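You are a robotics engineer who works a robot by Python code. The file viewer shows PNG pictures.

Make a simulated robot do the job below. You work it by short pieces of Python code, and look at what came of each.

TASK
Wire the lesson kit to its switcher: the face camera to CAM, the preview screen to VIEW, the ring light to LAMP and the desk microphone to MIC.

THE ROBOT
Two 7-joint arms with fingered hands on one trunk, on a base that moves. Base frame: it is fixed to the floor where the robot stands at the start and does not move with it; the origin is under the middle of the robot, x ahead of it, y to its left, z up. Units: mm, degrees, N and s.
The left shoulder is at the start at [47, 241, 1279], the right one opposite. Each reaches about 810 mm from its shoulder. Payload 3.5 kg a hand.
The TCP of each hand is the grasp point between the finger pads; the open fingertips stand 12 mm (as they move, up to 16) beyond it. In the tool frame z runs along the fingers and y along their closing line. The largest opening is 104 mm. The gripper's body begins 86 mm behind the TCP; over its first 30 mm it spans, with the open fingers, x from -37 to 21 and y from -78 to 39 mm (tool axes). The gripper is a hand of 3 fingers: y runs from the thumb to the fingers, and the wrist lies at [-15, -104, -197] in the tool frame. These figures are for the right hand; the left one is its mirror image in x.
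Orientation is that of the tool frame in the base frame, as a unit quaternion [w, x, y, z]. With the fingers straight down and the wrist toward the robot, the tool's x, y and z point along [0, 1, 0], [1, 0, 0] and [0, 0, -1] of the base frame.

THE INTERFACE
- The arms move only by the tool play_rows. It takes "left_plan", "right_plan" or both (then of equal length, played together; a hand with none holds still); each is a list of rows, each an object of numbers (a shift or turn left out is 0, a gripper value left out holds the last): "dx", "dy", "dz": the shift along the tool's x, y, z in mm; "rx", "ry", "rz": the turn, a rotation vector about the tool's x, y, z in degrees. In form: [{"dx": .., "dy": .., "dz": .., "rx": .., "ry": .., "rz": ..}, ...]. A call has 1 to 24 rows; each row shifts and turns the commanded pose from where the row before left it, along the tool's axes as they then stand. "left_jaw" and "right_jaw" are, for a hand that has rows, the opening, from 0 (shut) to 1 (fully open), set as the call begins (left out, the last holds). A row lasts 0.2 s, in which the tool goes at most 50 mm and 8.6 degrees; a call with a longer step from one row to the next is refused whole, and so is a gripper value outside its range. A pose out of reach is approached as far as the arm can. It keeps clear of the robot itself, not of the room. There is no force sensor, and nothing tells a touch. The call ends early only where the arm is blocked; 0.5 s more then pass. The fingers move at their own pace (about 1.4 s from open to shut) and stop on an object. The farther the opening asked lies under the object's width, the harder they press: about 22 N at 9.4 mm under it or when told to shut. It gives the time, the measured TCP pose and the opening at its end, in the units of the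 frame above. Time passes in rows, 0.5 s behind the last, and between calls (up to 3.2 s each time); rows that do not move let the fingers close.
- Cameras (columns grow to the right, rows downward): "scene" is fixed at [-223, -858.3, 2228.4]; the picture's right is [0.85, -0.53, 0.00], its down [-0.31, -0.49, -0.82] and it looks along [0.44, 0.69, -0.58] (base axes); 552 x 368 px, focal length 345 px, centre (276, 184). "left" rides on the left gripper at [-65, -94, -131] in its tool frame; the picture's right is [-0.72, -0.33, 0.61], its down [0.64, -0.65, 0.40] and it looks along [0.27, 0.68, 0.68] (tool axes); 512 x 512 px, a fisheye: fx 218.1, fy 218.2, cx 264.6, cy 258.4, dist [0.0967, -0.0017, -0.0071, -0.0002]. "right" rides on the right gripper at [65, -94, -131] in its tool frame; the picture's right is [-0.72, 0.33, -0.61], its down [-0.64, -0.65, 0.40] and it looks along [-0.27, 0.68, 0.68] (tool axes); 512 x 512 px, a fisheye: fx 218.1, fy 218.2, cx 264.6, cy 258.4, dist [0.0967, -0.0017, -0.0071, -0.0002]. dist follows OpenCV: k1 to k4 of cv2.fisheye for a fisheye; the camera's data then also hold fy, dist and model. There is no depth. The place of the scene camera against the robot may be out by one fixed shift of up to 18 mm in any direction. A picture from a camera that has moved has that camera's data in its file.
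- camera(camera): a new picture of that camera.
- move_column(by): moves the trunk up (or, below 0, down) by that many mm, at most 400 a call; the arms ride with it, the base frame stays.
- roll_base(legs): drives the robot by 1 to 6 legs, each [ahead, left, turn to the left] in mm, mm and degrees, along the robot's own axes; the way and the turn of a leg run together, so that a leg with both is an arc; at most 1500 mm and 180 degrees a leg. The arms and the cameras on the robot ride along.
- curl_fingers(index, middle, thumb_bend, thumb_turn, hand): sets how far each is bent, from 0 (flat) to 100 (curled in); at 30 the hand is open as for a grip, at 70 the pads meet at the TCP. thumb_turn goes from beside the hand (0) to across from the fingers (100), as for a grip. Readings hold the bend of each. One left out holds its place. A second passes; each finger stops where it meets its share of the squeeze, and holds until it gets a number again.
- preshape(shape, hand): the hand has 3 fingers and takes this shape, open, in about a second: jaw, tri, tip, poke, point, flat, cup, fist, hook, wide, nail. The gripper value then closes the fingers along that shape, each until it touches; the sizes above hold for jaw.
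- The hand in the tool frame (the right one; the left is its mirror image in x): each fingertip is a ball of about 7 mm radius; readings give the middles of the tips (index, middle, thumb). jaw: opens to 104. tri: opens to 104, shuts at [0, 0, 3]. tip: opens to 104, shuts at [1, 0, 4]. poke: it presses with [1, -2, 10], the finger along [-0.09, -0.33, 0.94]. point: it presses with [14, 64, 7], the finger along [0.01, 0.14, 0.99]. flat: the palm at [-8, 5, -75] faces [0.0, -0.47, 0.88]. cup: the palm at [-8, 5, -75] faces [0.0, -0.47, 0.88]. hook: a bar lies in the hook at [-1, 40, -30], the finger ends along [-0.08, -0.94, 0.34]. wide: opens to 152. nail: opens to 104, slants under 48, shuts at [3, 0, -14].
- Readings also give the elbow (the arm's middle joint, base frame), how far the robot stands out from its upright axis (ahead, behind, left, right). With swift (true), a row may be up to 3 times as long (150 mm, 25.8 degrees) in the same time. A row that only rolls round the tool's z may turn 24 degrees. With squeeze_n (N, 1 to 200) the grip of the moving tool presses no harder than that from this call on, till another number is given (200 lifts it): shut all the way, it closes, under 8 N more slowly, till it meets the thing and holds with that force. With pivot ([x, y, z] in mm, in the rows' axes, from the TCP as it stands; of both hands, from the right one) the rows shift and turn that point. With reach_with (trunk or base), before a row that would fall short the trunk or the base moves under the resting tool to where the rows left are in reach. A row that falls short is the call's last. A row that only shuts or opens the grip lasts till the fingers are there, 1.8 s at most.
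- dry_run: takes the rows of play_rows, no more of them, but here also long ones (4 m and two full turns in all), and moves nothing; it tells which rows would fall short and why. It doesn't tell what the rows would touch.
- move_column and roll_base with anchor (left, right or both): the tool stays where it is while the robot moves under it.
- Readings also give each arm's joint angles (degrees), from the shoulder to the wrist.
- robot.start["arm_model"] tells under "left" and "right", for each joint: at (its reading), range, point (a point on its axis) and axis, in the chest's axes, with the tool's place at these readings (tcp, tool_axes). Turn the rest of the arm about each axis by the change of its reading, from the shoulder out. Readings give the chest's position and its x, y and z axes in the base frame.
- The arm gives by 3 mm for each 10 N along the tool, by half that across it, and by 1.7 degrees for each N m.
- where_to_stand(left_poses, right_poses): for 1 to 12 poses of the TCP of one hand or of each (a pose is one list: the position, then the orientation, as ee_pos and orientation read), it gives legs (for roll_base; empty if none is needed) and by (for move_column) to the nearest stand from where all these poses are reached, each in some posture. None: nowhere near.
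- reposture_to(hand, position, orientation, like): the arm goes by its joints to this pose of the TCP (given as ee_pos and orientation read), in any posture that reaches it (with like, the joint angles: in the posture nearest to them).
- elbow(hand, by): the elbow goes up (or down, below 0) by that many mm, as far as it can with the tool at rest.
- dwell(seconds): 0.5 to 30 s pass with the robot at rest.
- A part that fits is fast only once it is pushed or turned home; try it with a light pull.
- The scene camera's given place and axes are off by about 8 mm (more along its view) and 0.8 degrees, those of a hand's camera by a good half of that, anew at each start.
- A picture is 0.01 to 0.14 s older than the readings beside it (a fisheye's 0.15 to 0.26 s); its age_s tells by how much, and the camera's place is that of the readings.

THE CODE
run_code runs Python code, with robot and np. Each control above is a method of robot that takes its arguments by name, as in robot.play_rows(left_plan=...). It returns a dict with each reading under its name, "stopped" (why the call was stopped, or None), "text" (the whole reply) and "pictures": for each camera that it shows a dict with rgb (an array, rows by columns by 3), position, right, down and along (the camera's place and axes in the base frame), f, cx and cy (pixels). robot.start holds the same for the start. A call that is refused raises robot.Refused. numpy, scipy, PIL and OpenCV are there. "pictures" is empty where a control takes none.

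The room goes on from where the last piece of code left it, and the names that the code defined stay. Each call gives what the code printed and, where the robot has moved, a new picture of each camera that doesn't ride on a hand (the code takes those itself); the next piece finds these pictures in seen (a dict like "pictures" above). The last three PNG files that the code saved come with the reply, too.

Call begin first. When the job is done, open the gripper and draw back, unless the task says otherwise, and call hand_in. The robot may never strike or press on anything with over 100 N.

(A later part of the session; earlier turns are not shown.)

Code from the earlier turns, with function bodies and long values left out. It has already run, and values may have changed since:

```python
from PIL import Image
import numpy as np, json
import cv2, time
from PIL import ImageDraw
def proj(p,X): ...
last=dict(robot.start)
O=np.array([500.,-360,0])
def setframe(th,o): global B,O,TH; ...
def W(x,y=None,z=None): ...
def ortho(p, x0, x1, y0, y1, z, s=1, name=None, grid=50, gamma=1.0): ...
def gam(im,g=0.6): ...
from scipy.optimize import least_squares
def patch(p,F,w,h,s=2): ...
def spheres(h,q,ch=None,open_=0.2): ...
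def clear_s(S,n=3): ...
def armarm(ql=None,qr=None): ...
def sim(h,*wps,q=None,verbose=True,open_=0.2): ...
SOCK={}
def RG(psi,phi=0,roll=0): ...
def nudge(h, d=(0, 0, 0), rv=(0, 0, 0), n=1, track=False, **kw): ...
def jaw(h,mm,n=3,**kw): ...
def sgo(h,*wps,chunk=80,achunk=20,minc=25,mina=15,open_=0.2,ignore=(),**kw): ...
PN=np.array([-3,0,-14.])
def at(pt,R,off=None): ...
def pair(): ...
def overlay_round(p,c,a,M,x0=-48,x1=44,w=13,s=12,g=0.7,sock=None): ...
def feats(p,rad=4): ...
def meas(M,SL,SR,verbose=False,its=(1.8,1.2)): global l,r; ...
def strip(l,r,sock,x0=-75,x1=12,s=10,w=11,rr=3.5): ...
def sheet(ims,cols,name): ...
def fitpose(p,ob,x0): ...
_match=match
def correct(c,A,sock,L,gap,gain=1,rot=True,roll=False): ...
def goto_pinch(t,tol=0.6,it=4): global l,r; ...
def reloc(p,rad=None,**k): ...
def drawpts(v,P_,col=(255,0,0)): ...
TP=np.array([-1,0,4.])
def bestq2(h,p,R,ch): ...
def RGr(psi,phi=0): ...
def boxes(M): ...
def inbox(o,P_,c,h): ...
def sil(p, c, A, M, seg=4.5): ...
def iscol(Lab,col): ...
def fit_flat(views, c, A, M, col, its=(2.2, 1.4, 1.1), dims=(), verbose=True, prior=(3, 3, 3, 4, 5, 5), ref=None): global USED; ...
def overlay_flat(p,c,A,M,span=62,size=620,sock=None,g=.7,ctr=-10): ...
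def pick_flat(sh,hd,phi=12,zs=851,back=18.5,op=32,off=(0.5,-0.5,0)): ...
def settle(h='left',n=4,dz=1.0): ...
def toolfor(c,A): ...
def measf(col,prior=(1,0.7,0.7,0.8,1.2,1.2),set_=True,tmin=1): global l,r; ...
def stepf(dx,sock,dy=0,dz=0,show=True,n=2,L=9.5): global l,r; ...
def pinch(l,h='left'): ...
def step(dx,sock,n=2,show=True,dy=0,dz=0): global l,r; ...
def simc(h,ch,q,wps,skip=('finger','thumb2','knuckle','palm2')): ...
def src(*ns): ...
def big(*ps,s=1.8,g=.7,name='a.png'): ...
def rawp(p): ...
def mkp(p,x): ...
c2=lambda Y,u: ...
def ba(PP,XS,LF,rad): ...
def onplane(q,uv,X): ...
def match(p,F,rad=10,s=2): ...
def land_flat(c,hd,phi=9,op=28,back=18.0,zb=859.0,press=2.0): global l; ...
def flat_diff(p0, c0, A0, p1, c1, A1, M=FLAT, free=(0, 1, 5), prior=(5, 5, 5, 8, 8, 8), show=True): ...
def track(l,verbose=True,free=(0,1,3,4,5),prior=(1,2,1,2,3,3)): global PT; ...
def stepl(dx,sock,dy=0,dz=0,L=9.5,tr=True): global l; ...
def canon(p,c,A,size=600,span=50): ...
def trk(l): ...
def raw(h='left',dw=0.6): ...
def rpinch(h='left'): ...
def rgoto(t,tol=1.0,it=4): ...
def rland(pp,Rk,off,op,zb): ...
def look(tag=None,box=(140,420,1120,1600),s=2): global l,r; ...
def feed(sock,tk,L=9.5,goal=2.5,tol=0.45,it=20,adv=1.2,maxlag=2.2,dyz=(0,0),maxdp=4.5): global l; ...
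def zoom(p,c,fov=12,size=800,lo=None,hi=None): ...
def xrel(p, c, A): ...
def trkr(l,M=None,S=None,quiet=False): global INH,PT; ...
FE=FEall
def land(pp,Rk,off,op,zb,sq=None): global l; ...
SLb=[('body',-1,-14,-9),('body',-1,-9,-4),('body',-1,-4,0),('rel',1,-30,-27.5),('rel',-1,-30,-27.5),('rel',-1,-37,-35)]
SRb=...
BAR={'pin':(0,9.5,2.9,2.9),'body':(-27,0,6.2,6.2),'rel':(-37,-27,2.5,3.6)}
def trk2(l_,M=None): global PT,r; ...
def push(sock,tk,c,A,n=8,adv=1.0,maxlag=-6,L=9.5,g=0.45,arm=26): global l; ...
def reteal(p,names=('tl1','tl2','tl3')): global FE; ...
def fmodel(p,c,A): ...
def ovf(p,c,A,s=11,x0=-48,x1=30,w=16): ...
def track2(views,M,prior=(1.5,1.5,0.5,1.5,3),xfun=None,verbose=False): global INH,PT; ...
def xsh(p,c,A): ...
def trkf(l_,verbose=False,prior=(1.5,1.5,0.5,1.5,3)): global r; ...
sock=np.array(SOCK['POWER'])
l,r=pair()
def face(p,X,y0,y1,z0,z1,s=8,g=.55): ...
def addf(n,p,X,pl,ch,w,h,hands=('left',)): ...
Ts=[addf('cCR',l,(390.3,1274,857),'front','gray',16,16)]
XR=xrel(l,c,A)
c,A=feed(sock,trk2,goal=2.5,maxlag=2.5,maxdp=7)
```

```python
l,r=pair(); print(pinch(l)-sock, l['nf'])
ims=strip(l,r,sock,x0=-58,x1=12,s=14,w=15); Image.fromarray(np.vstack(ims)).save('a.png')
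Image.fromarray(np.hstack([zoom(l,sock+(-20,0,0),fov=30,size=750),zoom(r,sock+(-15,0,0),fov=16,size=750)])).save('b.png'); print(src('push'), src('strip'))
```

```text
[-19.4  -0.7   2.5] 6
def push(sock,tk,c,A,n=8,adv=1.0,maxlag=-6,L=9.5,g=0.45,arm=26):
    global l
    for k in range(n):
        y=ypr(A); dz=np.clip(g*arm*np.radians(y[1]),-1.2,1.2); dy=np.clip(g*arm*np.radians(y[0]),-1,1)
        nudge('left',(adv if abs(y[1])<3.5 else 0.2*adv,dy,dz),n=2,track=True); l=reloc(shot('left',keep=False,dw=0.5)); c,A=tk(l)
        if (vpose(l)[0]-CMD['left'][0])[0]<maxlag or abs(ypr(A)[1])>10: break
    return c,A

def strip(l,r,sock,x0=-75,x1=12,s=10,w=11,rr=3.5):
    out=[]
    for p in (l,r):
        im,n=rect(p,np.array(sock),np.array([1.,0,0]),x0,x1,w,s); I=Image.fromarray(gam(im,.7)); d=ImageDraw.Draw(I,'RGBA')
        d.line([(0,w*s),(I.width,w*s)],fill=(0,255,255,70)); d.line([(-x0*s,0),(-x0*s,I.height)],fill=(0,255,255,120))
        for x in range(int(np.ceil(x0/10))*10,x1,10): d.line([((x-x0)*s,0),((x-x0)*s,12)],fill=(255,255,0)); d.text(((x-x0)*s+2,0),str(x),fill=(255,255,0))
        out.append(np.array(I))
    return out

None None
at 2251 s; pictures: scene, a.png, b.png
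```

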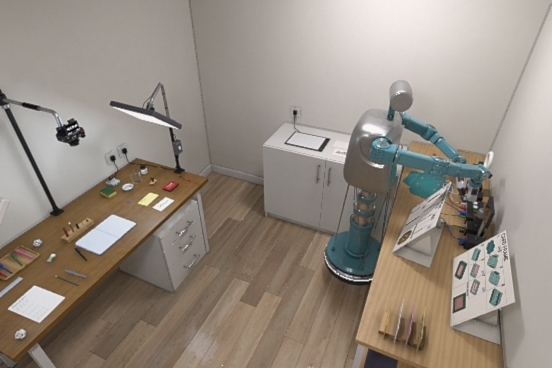

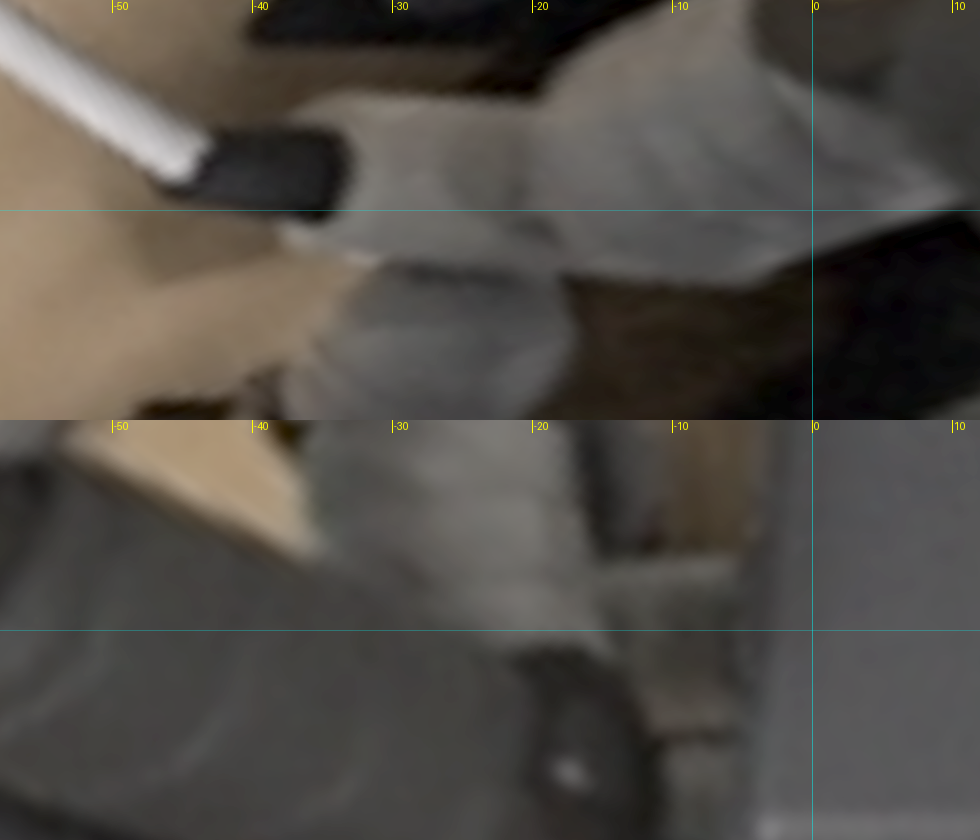

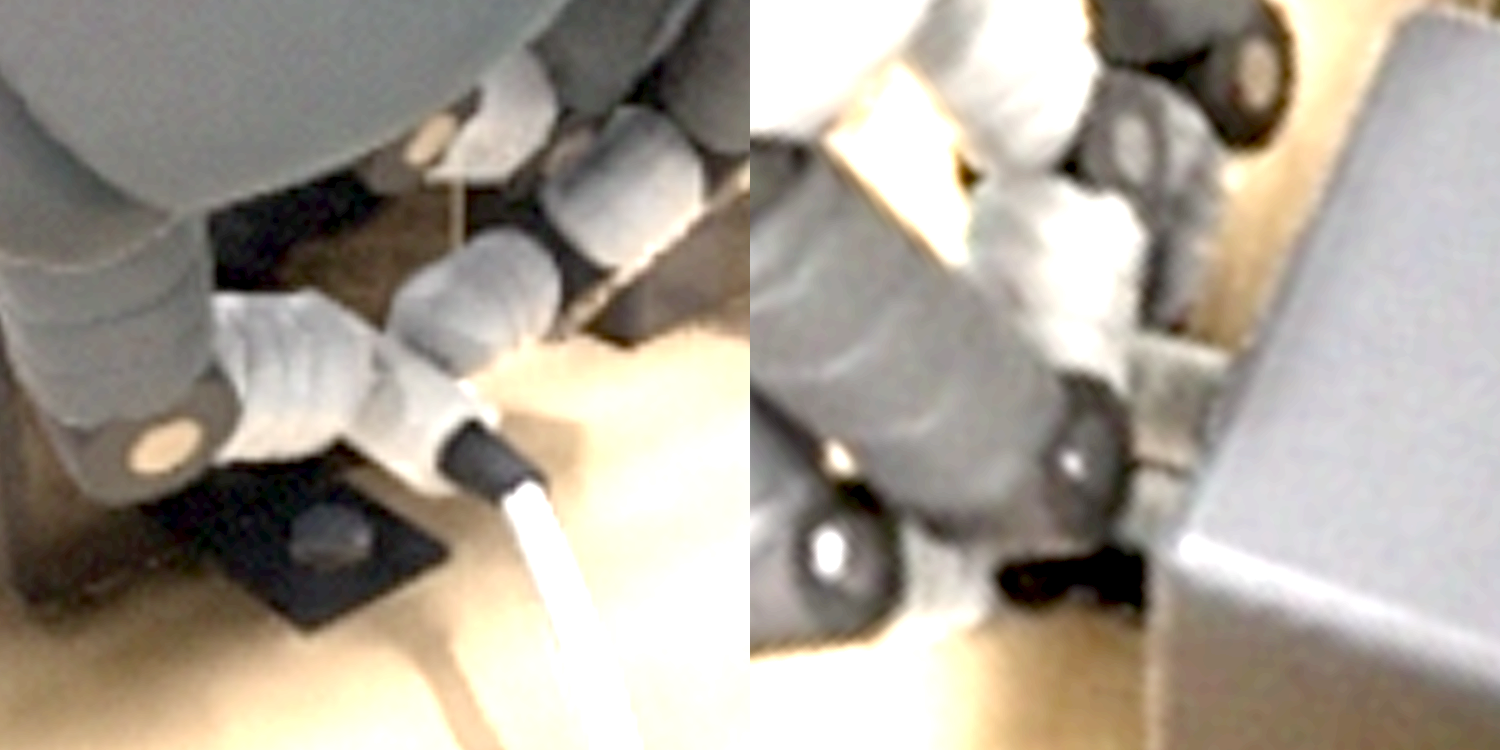

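```python
ims=[]
step(0.0,sock,dz=1.3,dy=0.3,show=False); step(0.6,sock,dz=1.1,dy=0.2); step(1.0,sock,dz=0.3)
Image.fromarray(np.hstack([np.vstack(ims[:2]),np.vstack(ims[2:])])).save('a.png')
```

```text
pinch [-19.3  -0.6   2.9] lag [-1.9  3.  -0.5] 5.6 5
pinch [-18.1  -0.1   4.8] lag [-1.2  3.2  0.4] 5.7 5
pinch [-17.   -0.3   4.5] lag [-1.2  3.1 -0.3] 5.6 6
at 2255 s; pictures: scene, a.png
```

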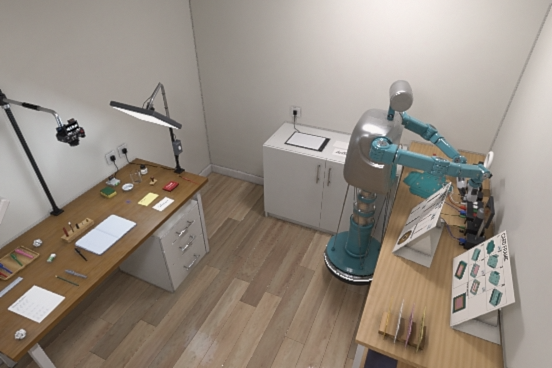

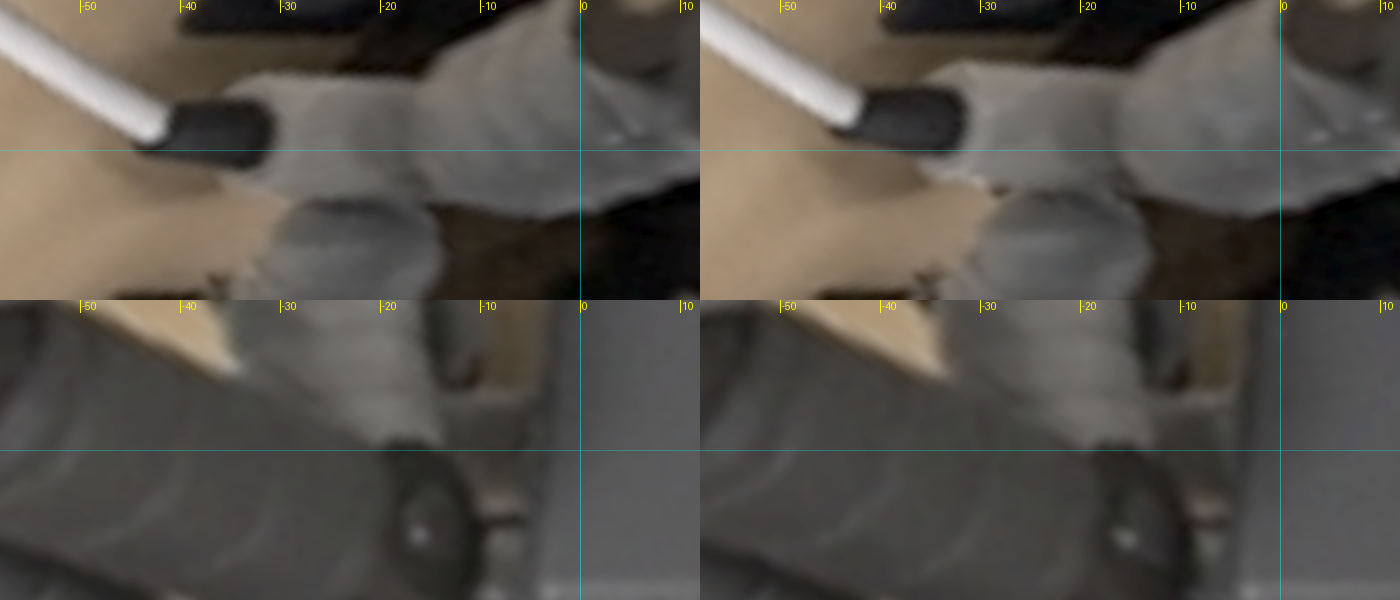

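```python
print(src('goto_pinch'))
nudge('left',(-1.2,0,-1.5),n=1,track=True)
jaw('left',18,3); ims=[]; step(0,sock,n=1)
Image.fromarray(np.vstack(ims)).save('a.png')
Image.fromarray(np.hstack([zoom(l,sock+(-20,0,0),fov=30,size=650),zoom(r,sock+(-15,0,0),fov=16,size=650)])).save('b.png')
```

```text
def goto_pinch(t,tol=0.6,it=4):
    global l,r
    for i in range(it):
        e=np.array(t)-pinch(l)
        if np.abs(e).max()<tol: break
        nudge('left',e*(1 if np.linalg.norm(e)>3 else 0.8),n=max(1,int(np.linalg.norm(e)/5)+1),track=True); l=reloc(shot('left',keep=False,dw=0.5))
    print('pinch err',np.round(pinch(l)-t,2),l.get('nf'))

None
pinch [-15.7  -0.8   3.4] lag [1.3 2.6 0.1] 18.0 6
at 2258 s; pictures: scene, a.png, b.png
```

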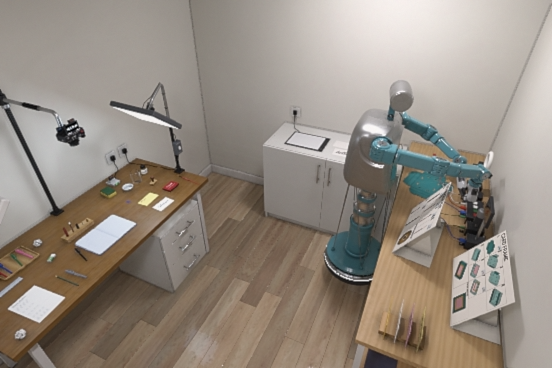

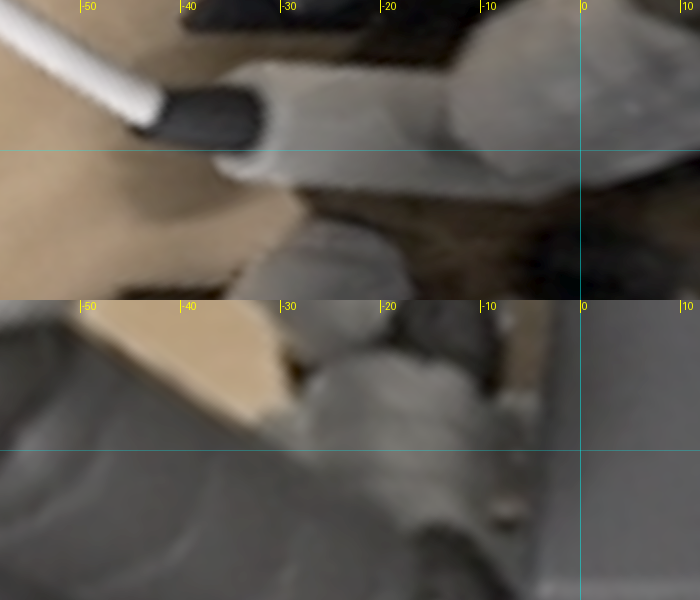

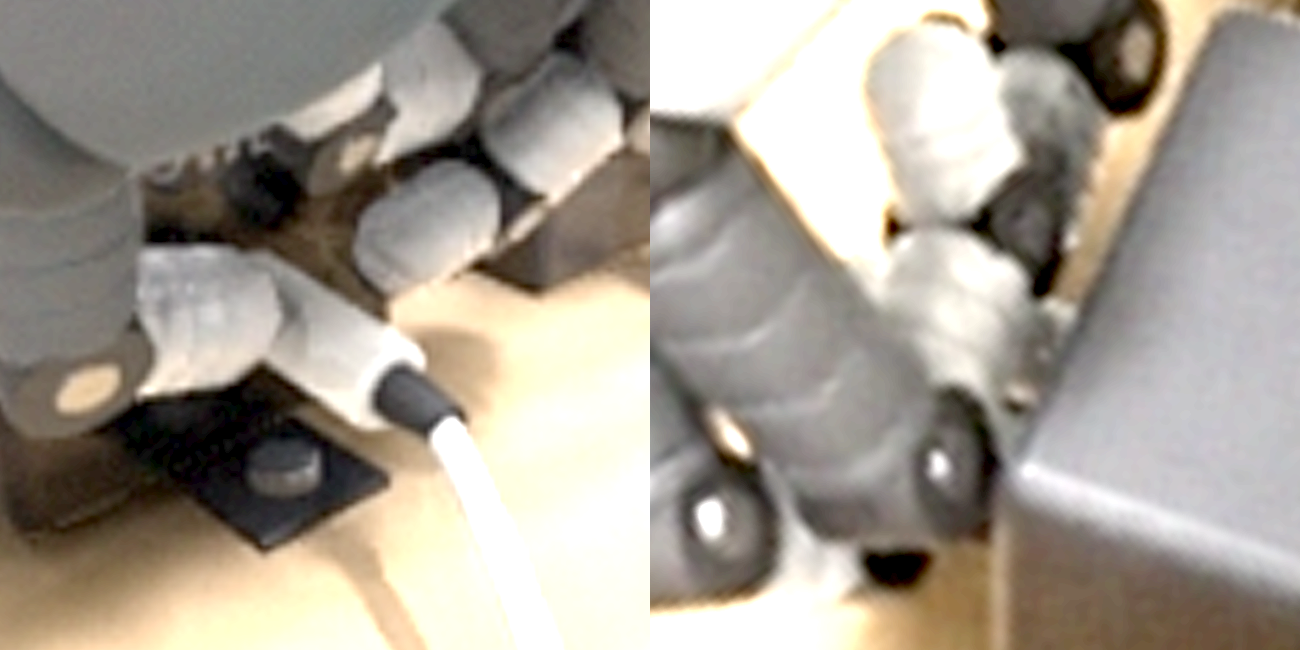

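```python
goto_pinch(sock+(-39,0.5,0.5)); ims=[]; step(0,sock,n=1)
Image.fromarray(np.vstack(strip(l,r,sock,x0=-58,x1=12,s=14,w=15))).save('a.png')
Image.fromarray(np.hstack([zoom(l,sock+(-20,0,0),fov=30,size=650),zoom(r,sock+(-15,0,0),fov=16,size=650)])).save('b.png')
```

```text
pinch err [0.1 0.1 0.2] 4
pinch [-39.    0.7   0.7] lag [0.8 4.  0.4] 18.0 5
at 2262 s; pictures: scene, a.png, b.png
```

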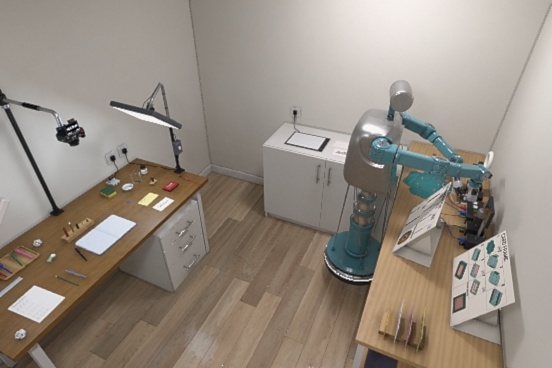

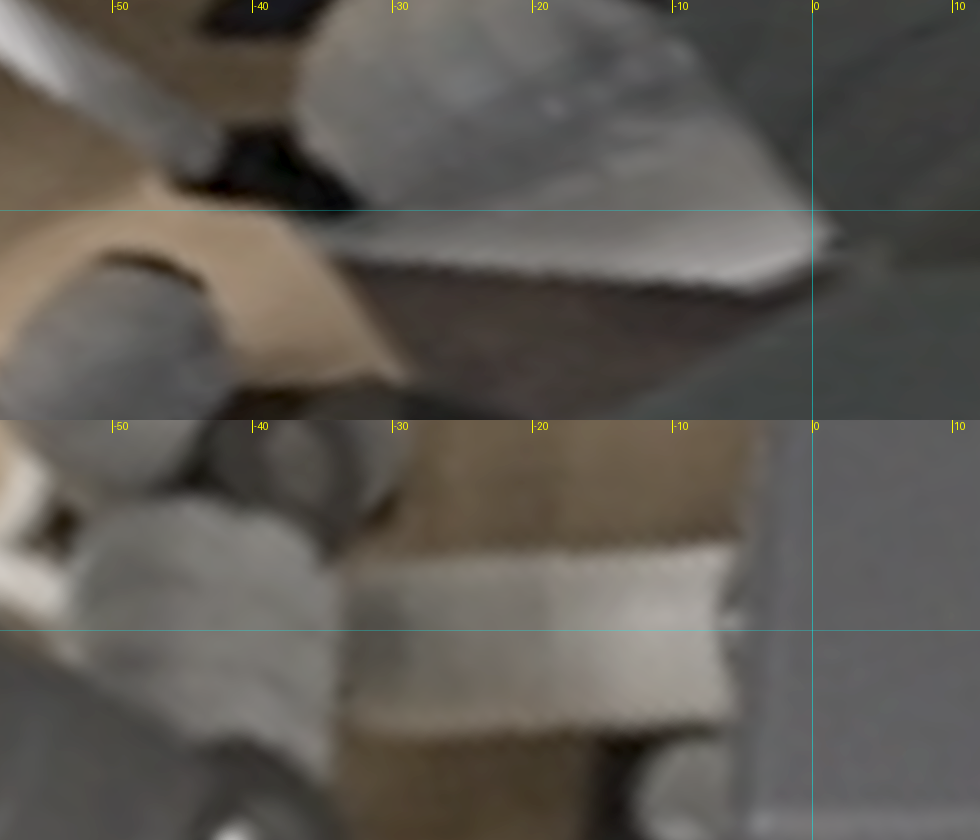

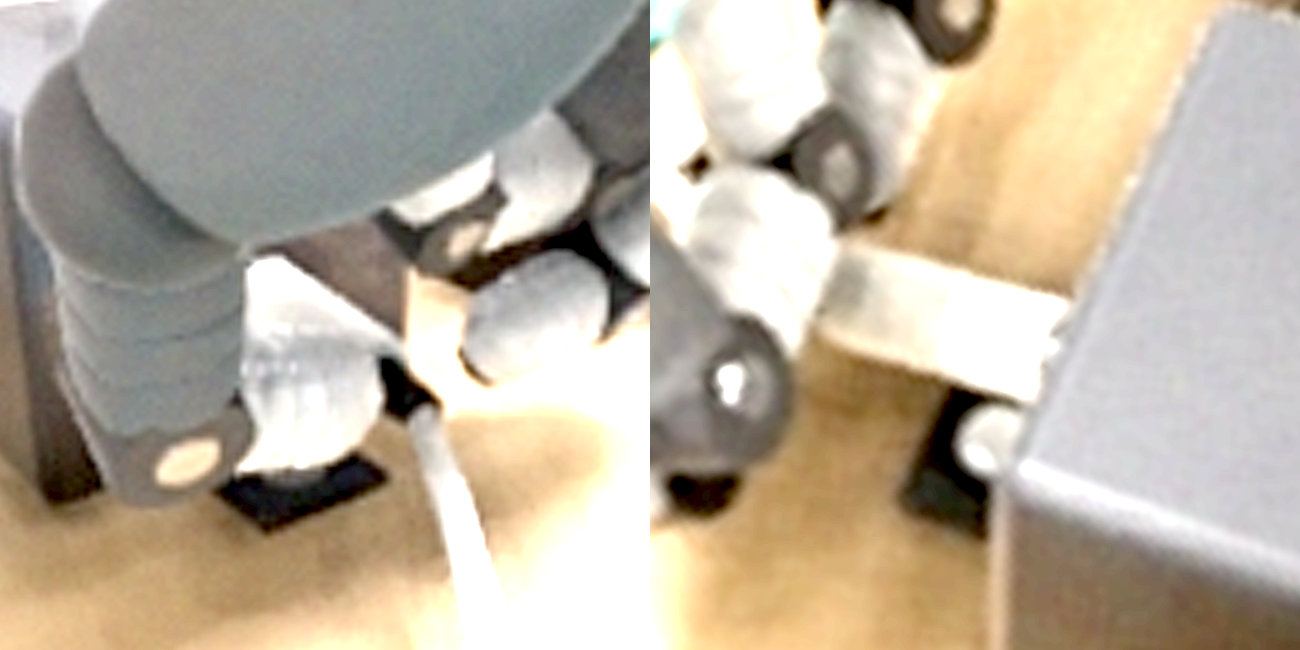

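```python
goto_pinch(sock+(-39.3,1.3,-3.6)); jaw('left',0,5,squeeze_n=8); ims=[]
step(0,sock,n=1); step(0.5,sock,dz=1.6,show=False); step(0.8,sock,dz=1.4)
Image.fromarray(np.hstack([np.vstack(ims[:2]),np.vstack(ims[2:])])).save('a.png')
```

```text
pinch err [-0.1  0.4  0.2] 5
pinch [-38.9   1.7  -3.5] lag [ 1.2  4.8 -0.3] 2.2 5
pinch [-38.8   0.7  -1.6] lag [0.8 3.9 0. ] 2.7 5
pinch [-38.4   0.2  -0.6] lag [ 0.4  3.3 -0.4] 2.8 5
at 2270 s; pictures: scene, a.png
```

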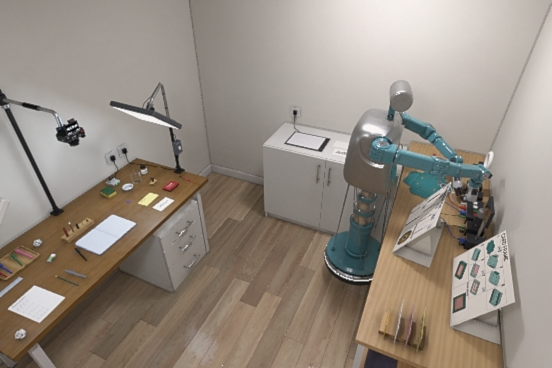

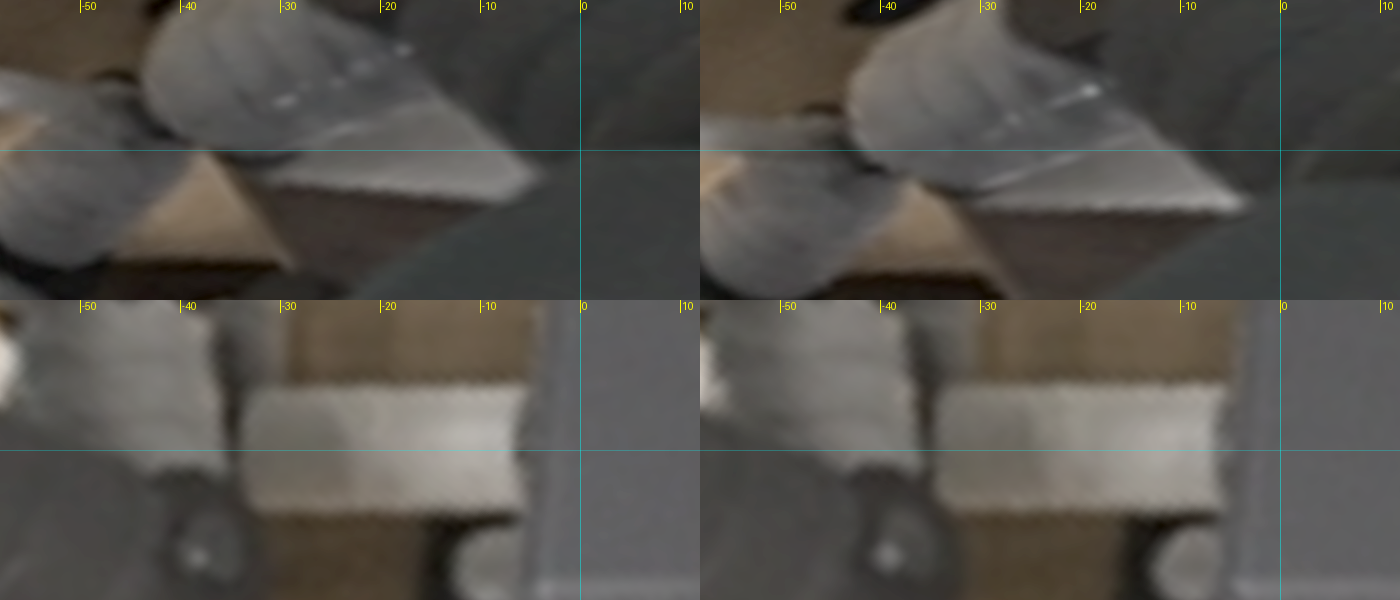

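```python
ims=[]
for k in range(5):
    lg=step(1.3,sock,dz=0.1,dy=0.1,show=(k in (2,4)))
    if lg<-6: break
Image.fromarray(np.hstack([np.vstack(ims[i:i+2]) for i in range(0,len(ims),2)])).save('a.png')
```

```text
pinch [-38.    0.4   0.5] lag [-0.5  3.5  0.7] 2.4 5
pinch [-37.6   0.5  -0.1] lag [-1.4  3.5 -0.1] 2.7 5
pinch [-37.5   0.8  -0.7] lag [-2.6  3.6 -0.8] 2.7 5
pinch [-36.8   0.   -0.6] lag [-3.3  2.7 -0.8] 3.0 4
pinch [-36.1  -0.7  -0.8] lag [-3.8  2.  -1.1] 3.2 5
at 2276 s; pictures: scene, a.png
```

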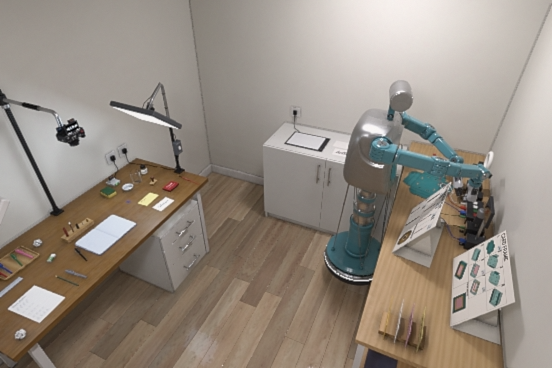

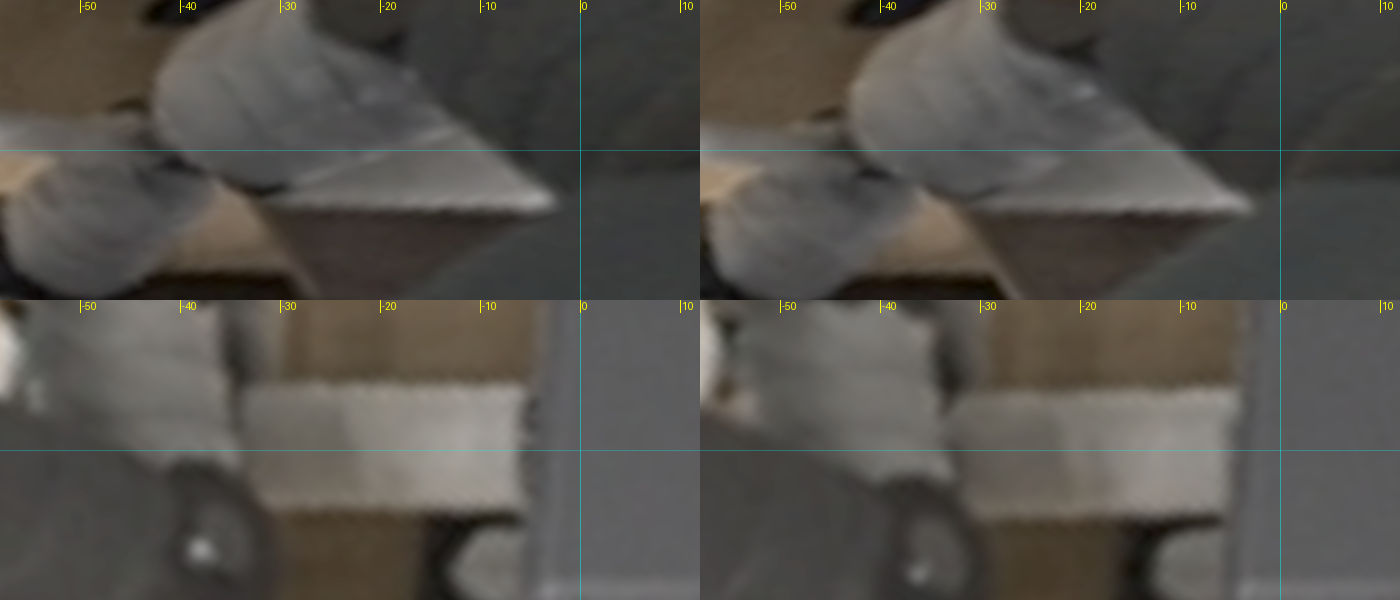

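```python
ims=[]
for k in range(6):
    e=pinch(l)-sock
    lg=step(1.2,sock,dz=np.clip(0.5*(-0.3-e[2]),-.5,.5),dy=np.clip(0.5*(0.6-e[1]),-.6,.6),show=True)
    if lg<-6.3: break
Image.fromarray(np.hstack([np.vstack(ims[i:i+2]) for i in (len(ims)//4*2-2 if len(ims)>4 else 0,len(ims)-2)])).save('a.png')
```

```text
pinch [-35.4  -0.1  -0.7] lag [-4.4  1.9 -1.3] 3.1 5
pinch [-31.6   0.6  -0.5] lag [-1.8  2.3 -1.3] 3.1 4
pinch [-31.6   0.6  -0.5] lag [-2.9  2.3 -1.3] 3.1 4
pinch [-31.5  -0.   -0.6] lag [-4.   1.7 -1.6] 3.1 4
pinch [-31.5  -0.   -0.5] lag [-5.3  1.3 -1.6] 3.1 4
pinch [-31.3  -0.   -0.5] lag [-6.3  1.  -1.8] 3.2 5
at 2283 s; pictures: scene, a.png
```

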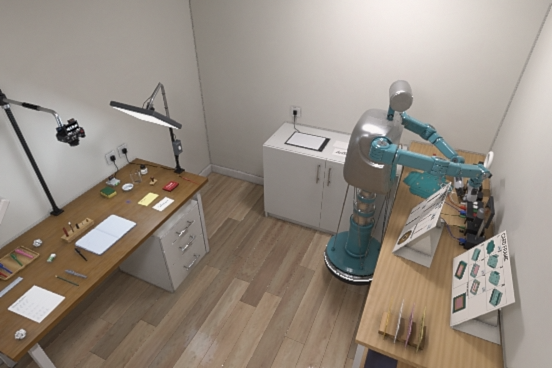

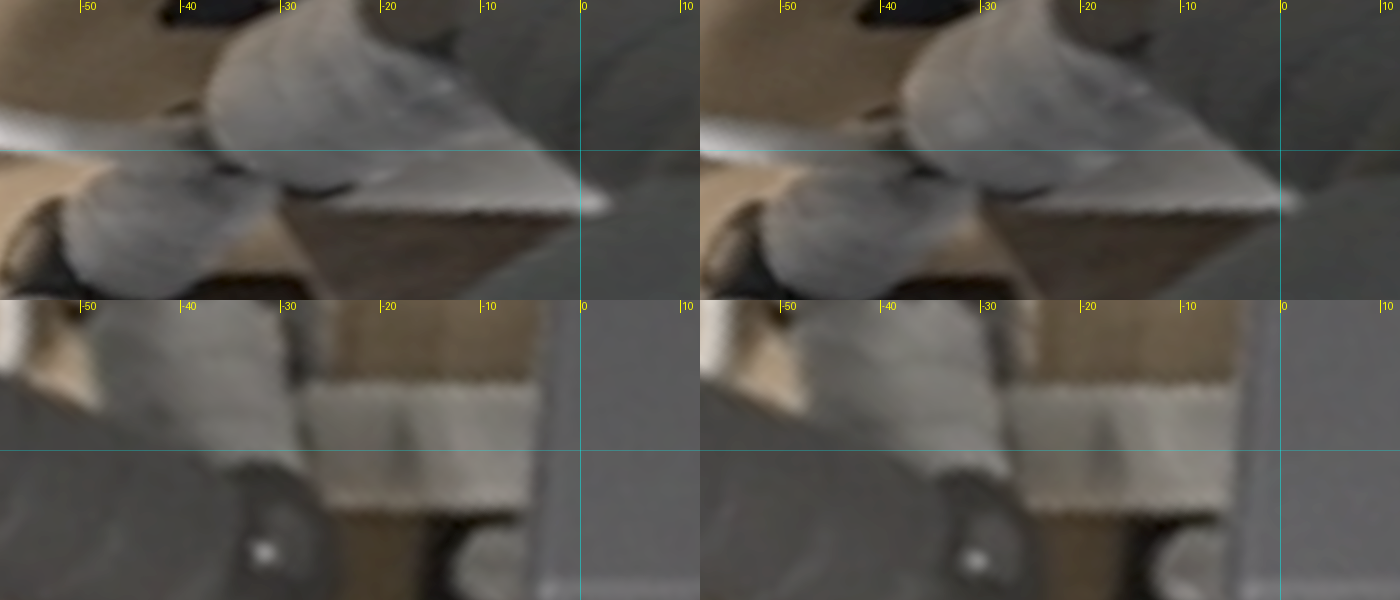

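```python
ims=[]
step(-4,sock,dy=-1,dz=-0.8,show=False); step(-3.2,sock,dy=-0.8,dz=-0.8,show=False); step(-1.0,sock,show=False)
jaw('left',22,3)
nudge('left',(-6,0,6),n=2,track=True); nudge('left',(-14,0,22),n=4,track=True)
l,r=pair(); print(pinch(l)-sock)
Image.fromarray(np.vstack(strip(l,r,sock,x0=-58,x1=22,s=12,w=15))).save('a.png'); big(l,r,s=1.5,name='b.png')
```

```text
pinch [-31.5   0.   -0.3] lag [-2.5  2.1 -0.8] 3.1 4
pinch [-32.2  -0.    0. ] lag [0.  2.8 0.4] 2.6 4
pinch [-32.2  -0.1   0.1] lag [1.  2.8 0.5] 2.6 4
[-52.2  -0.   26.9]
at 2291 s; pictures: scene, a.png, b.png
```

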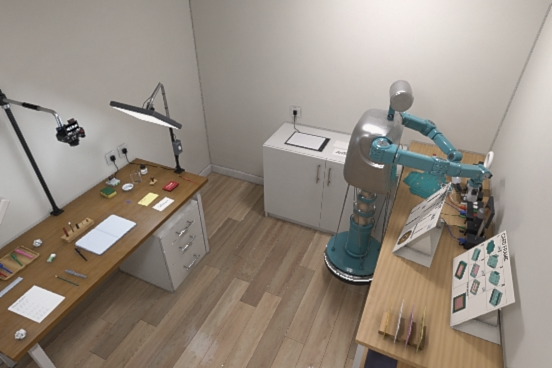

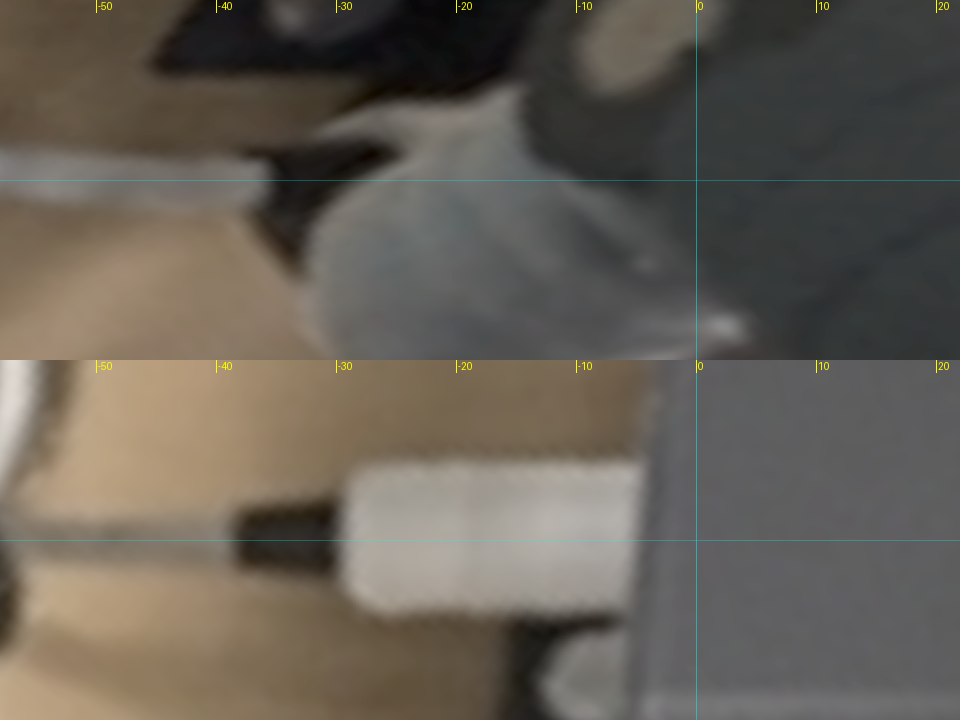

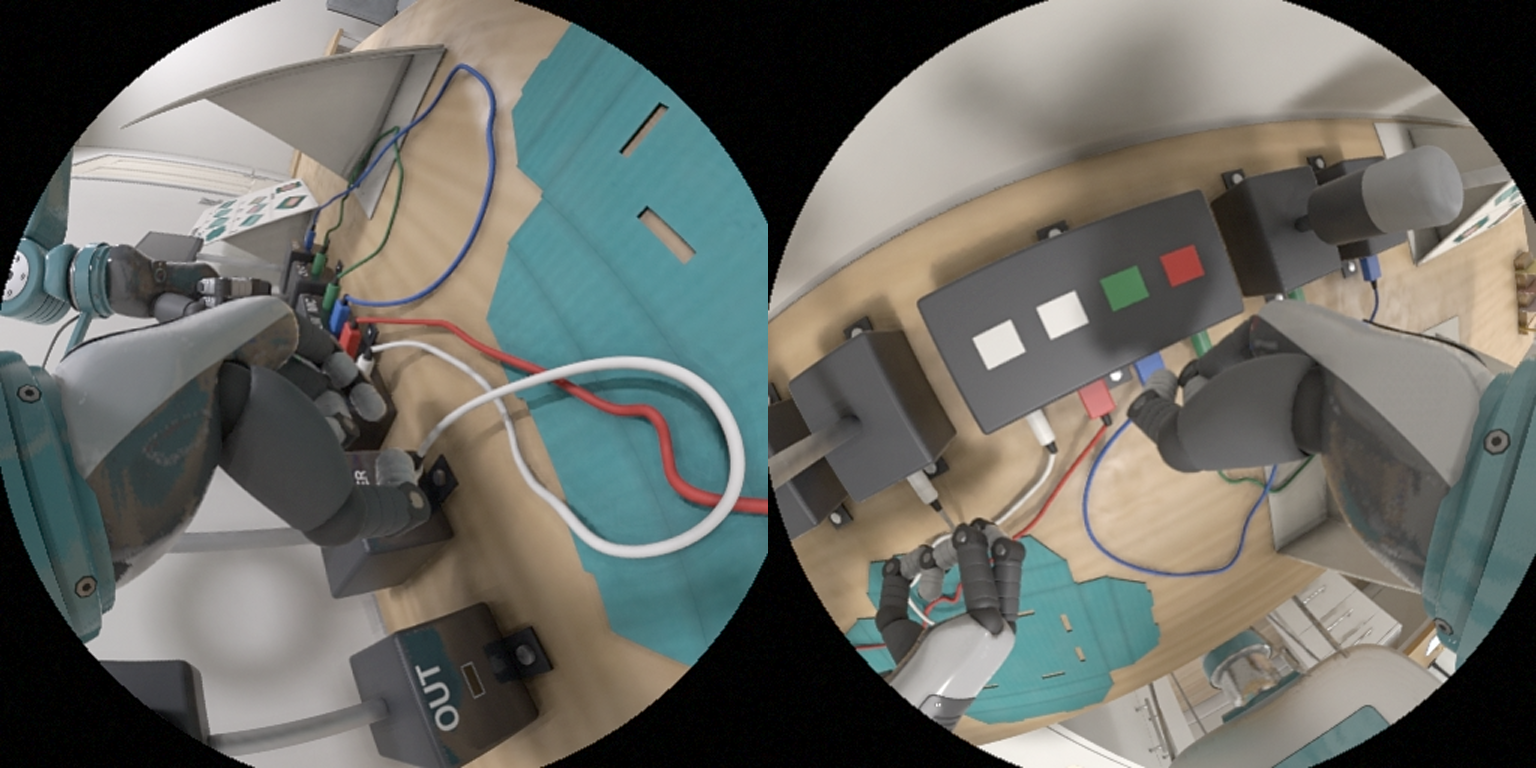

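```python
sgo('left',at((300,1200,960),RG(2,30),PN),minc=15,ignore=('table',))
sgo('left',at((230,1300,990),RG(20,30),PN),minc=20)
l=raw('left'); 
sgo('left',at((200,1560,980),RG(70,30),PN),minc=20)
l1=raw('left'); big(l,l1,s=1.5)
ortho(l1,0,450,1150,1850,857,s=2,name='b.png',grid=50,gamma=.8)
```

```text
left at [ 310.3 1203.8  947.8] err [ 0.7  3.5 -1.6] w 22.7 q [65, 52, -81, 107, 67, -35, -42] min clear (87, 'camhead', 'palm')
left at [ 238.1 1306.4  979.1] err [-0.9  3.2 -0.3] w 22.7 q [56, 76, -74, 129, 46, -37, -13] min clear (109, 'camhead', 'finger')
left at [ 230.8 1375.8  976.9] err [0.7 6.1 0. ] [-0.1  0.2  0.3] w 22.7
left at [ 199.8 1573.1  969.2] err [-3.5  4.1 -0.2] w 22.7 q [52, 99, -80, 119, 23, -32, 36] min clear (125, 'table', 'finger')
at 2299 s; pictures: scene, a.png, b.png
```

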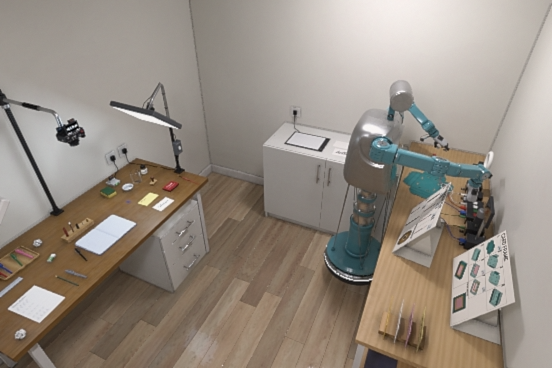

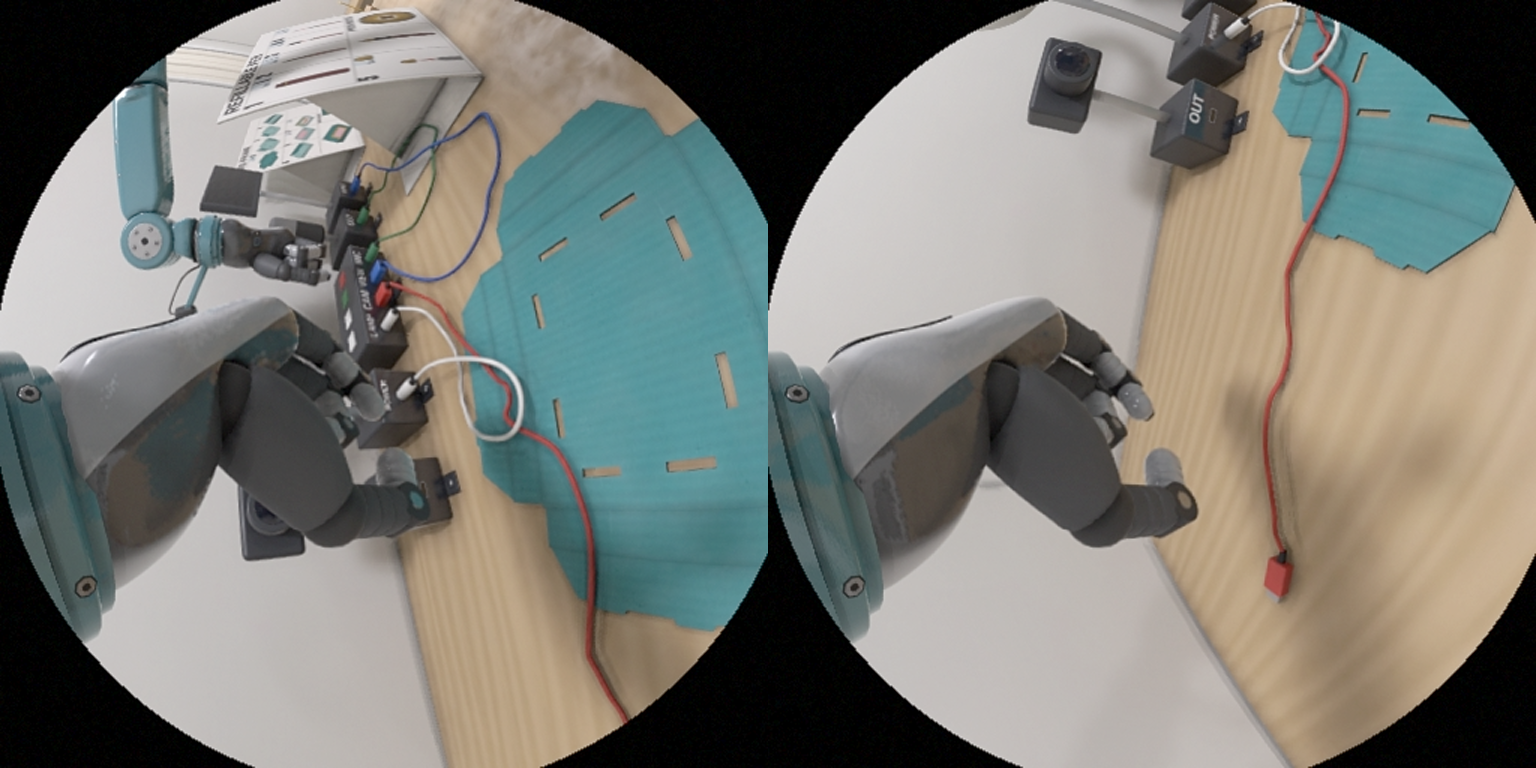

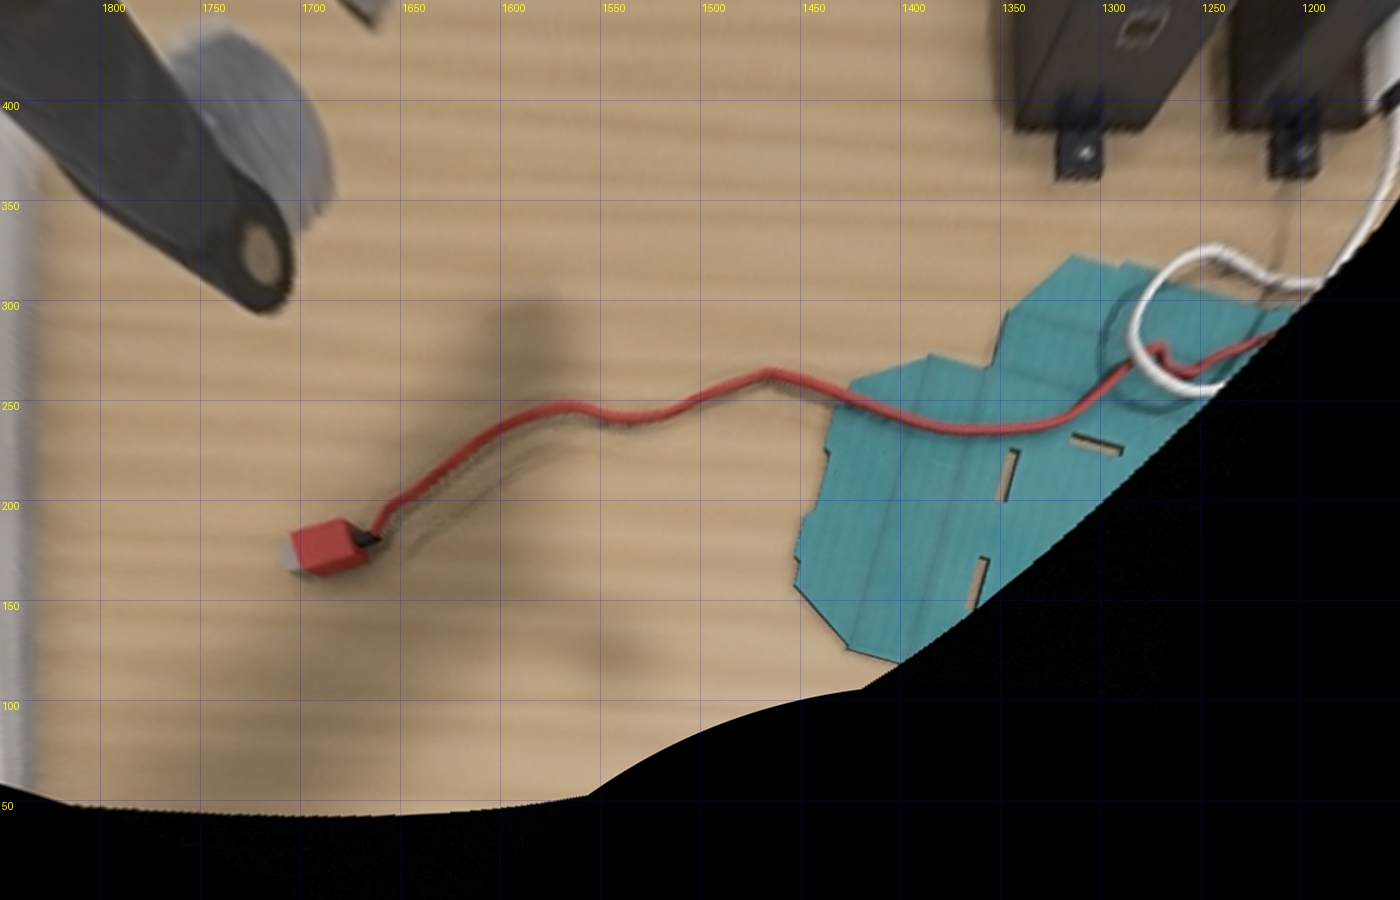

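```python
sock=np.array(SOCK['CAMERA'])
q=sim('left',at((185,1660,920),RG(105,30),TP),at((177,1684,859),RG(105,30),TP),at((177,1684,920),RG(105,30),TP),at((150,1540,950),RG(55,30),TP),at((190,1380,950),RG(10,30),TP),at((290,1308,915),RG(0,30),TP),at((350,1305.8,883),RG(0,30),TP))
qL=sim('left',at((373,1305.8,883),RG(0,30),TP),q=q)
print(clear_s(spheres('left',qL,open_=0.2),12)[:4])
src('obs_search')
```

```text
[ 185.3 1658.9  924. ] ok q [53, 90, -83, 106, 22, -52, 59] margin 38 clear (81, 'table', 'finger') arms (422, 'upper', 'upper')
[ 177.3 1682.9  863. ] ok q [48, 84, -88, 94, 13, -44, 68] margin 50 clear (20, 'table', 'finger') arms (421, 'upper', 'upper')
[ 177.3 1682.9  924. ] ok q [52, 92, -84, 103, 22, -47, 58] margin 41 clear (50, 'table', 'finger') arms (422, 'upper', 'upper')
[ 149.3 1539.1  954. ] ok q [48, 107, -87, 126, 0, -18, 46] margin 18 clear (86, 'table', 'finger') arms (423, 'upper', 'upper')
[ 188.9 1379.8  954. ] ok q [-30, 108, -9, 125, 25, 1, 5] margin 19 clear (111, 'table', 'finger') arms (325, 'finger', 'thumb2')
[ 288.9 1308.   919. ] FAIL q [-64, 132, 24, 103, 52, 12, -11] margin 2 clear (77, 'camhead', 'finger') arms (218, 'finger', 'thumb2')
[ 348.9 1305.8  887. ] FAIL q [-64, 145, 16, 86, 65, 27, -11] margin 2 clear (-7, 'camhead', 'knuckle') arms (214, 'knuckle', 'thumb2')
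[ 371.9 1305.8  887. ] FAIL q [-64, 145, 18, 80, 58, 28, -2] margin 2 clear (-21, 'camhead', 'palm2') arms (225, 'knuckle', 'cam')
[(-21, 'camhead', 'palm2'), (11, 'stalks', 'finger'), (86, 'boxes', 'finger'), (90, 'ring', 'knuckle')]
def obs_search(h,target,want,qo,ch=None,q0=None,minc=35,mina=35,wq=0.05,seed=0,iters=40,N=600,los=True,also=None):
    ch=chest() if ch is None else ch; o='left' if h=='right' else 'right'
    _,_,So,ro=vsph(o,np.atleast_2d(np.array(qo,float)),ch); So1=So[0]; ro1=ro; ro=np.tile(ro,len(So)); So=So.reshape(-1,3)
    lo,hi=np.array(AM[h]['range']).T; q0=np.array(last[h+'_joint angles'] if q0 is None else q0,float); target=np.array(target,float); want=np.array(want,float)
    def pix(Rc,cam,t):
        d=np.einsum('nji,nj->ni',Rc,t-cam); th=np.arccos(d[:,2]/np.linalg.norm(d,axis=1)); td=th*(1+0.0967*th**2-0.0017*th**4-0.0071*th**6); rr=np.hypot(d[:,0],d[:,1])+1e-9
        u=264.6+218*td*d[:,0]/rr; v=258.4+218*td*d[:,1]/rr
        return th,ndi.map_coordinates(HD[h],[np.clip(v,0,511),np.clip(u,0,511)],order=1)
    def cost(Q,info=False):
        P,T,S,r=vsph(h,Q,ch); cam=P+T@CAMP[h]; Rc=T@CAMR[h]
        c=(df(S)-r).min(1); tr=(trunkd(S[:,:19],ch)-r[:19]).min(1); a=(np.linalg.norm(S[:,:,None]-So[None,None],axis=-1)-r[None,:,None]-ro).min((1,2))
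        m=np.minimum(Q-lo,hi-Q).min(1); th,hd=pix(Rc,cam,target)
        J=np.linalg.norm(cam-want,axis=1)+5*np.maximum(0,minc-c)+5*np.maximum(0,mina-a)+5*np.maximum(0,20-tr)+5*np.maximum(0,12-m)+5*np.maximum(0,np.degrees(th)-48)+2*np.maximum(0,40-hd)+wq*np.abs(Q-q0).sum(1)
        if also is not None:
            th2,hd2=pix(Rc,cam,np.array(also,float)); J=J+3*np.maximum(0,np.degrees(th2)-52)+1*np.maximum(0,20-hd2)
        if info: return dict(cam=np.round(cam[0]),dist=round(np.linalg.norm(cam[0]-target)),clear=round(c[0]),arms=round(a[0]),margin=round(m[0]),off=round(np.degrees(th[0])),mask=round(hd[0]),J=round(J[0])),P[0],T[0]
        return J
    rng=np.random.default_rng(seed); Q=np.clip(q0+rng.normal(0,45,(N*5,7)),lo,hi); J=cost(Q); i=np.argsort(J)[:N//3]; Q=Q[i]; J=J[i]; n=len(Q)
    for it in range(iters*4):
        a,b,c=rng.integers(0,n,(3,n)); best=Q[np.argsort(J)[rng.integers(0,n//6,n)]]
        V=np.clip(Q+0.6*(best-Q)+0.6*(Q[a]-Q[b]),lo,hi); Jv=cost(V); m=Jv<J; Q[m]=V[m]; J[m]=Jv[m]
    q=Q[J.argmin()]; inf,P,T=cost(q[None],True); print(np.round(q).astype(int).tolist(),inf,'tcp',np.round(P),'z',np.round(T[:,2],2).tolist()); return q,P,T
at 2299 s; pictures: none, as the robot has not moved
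```

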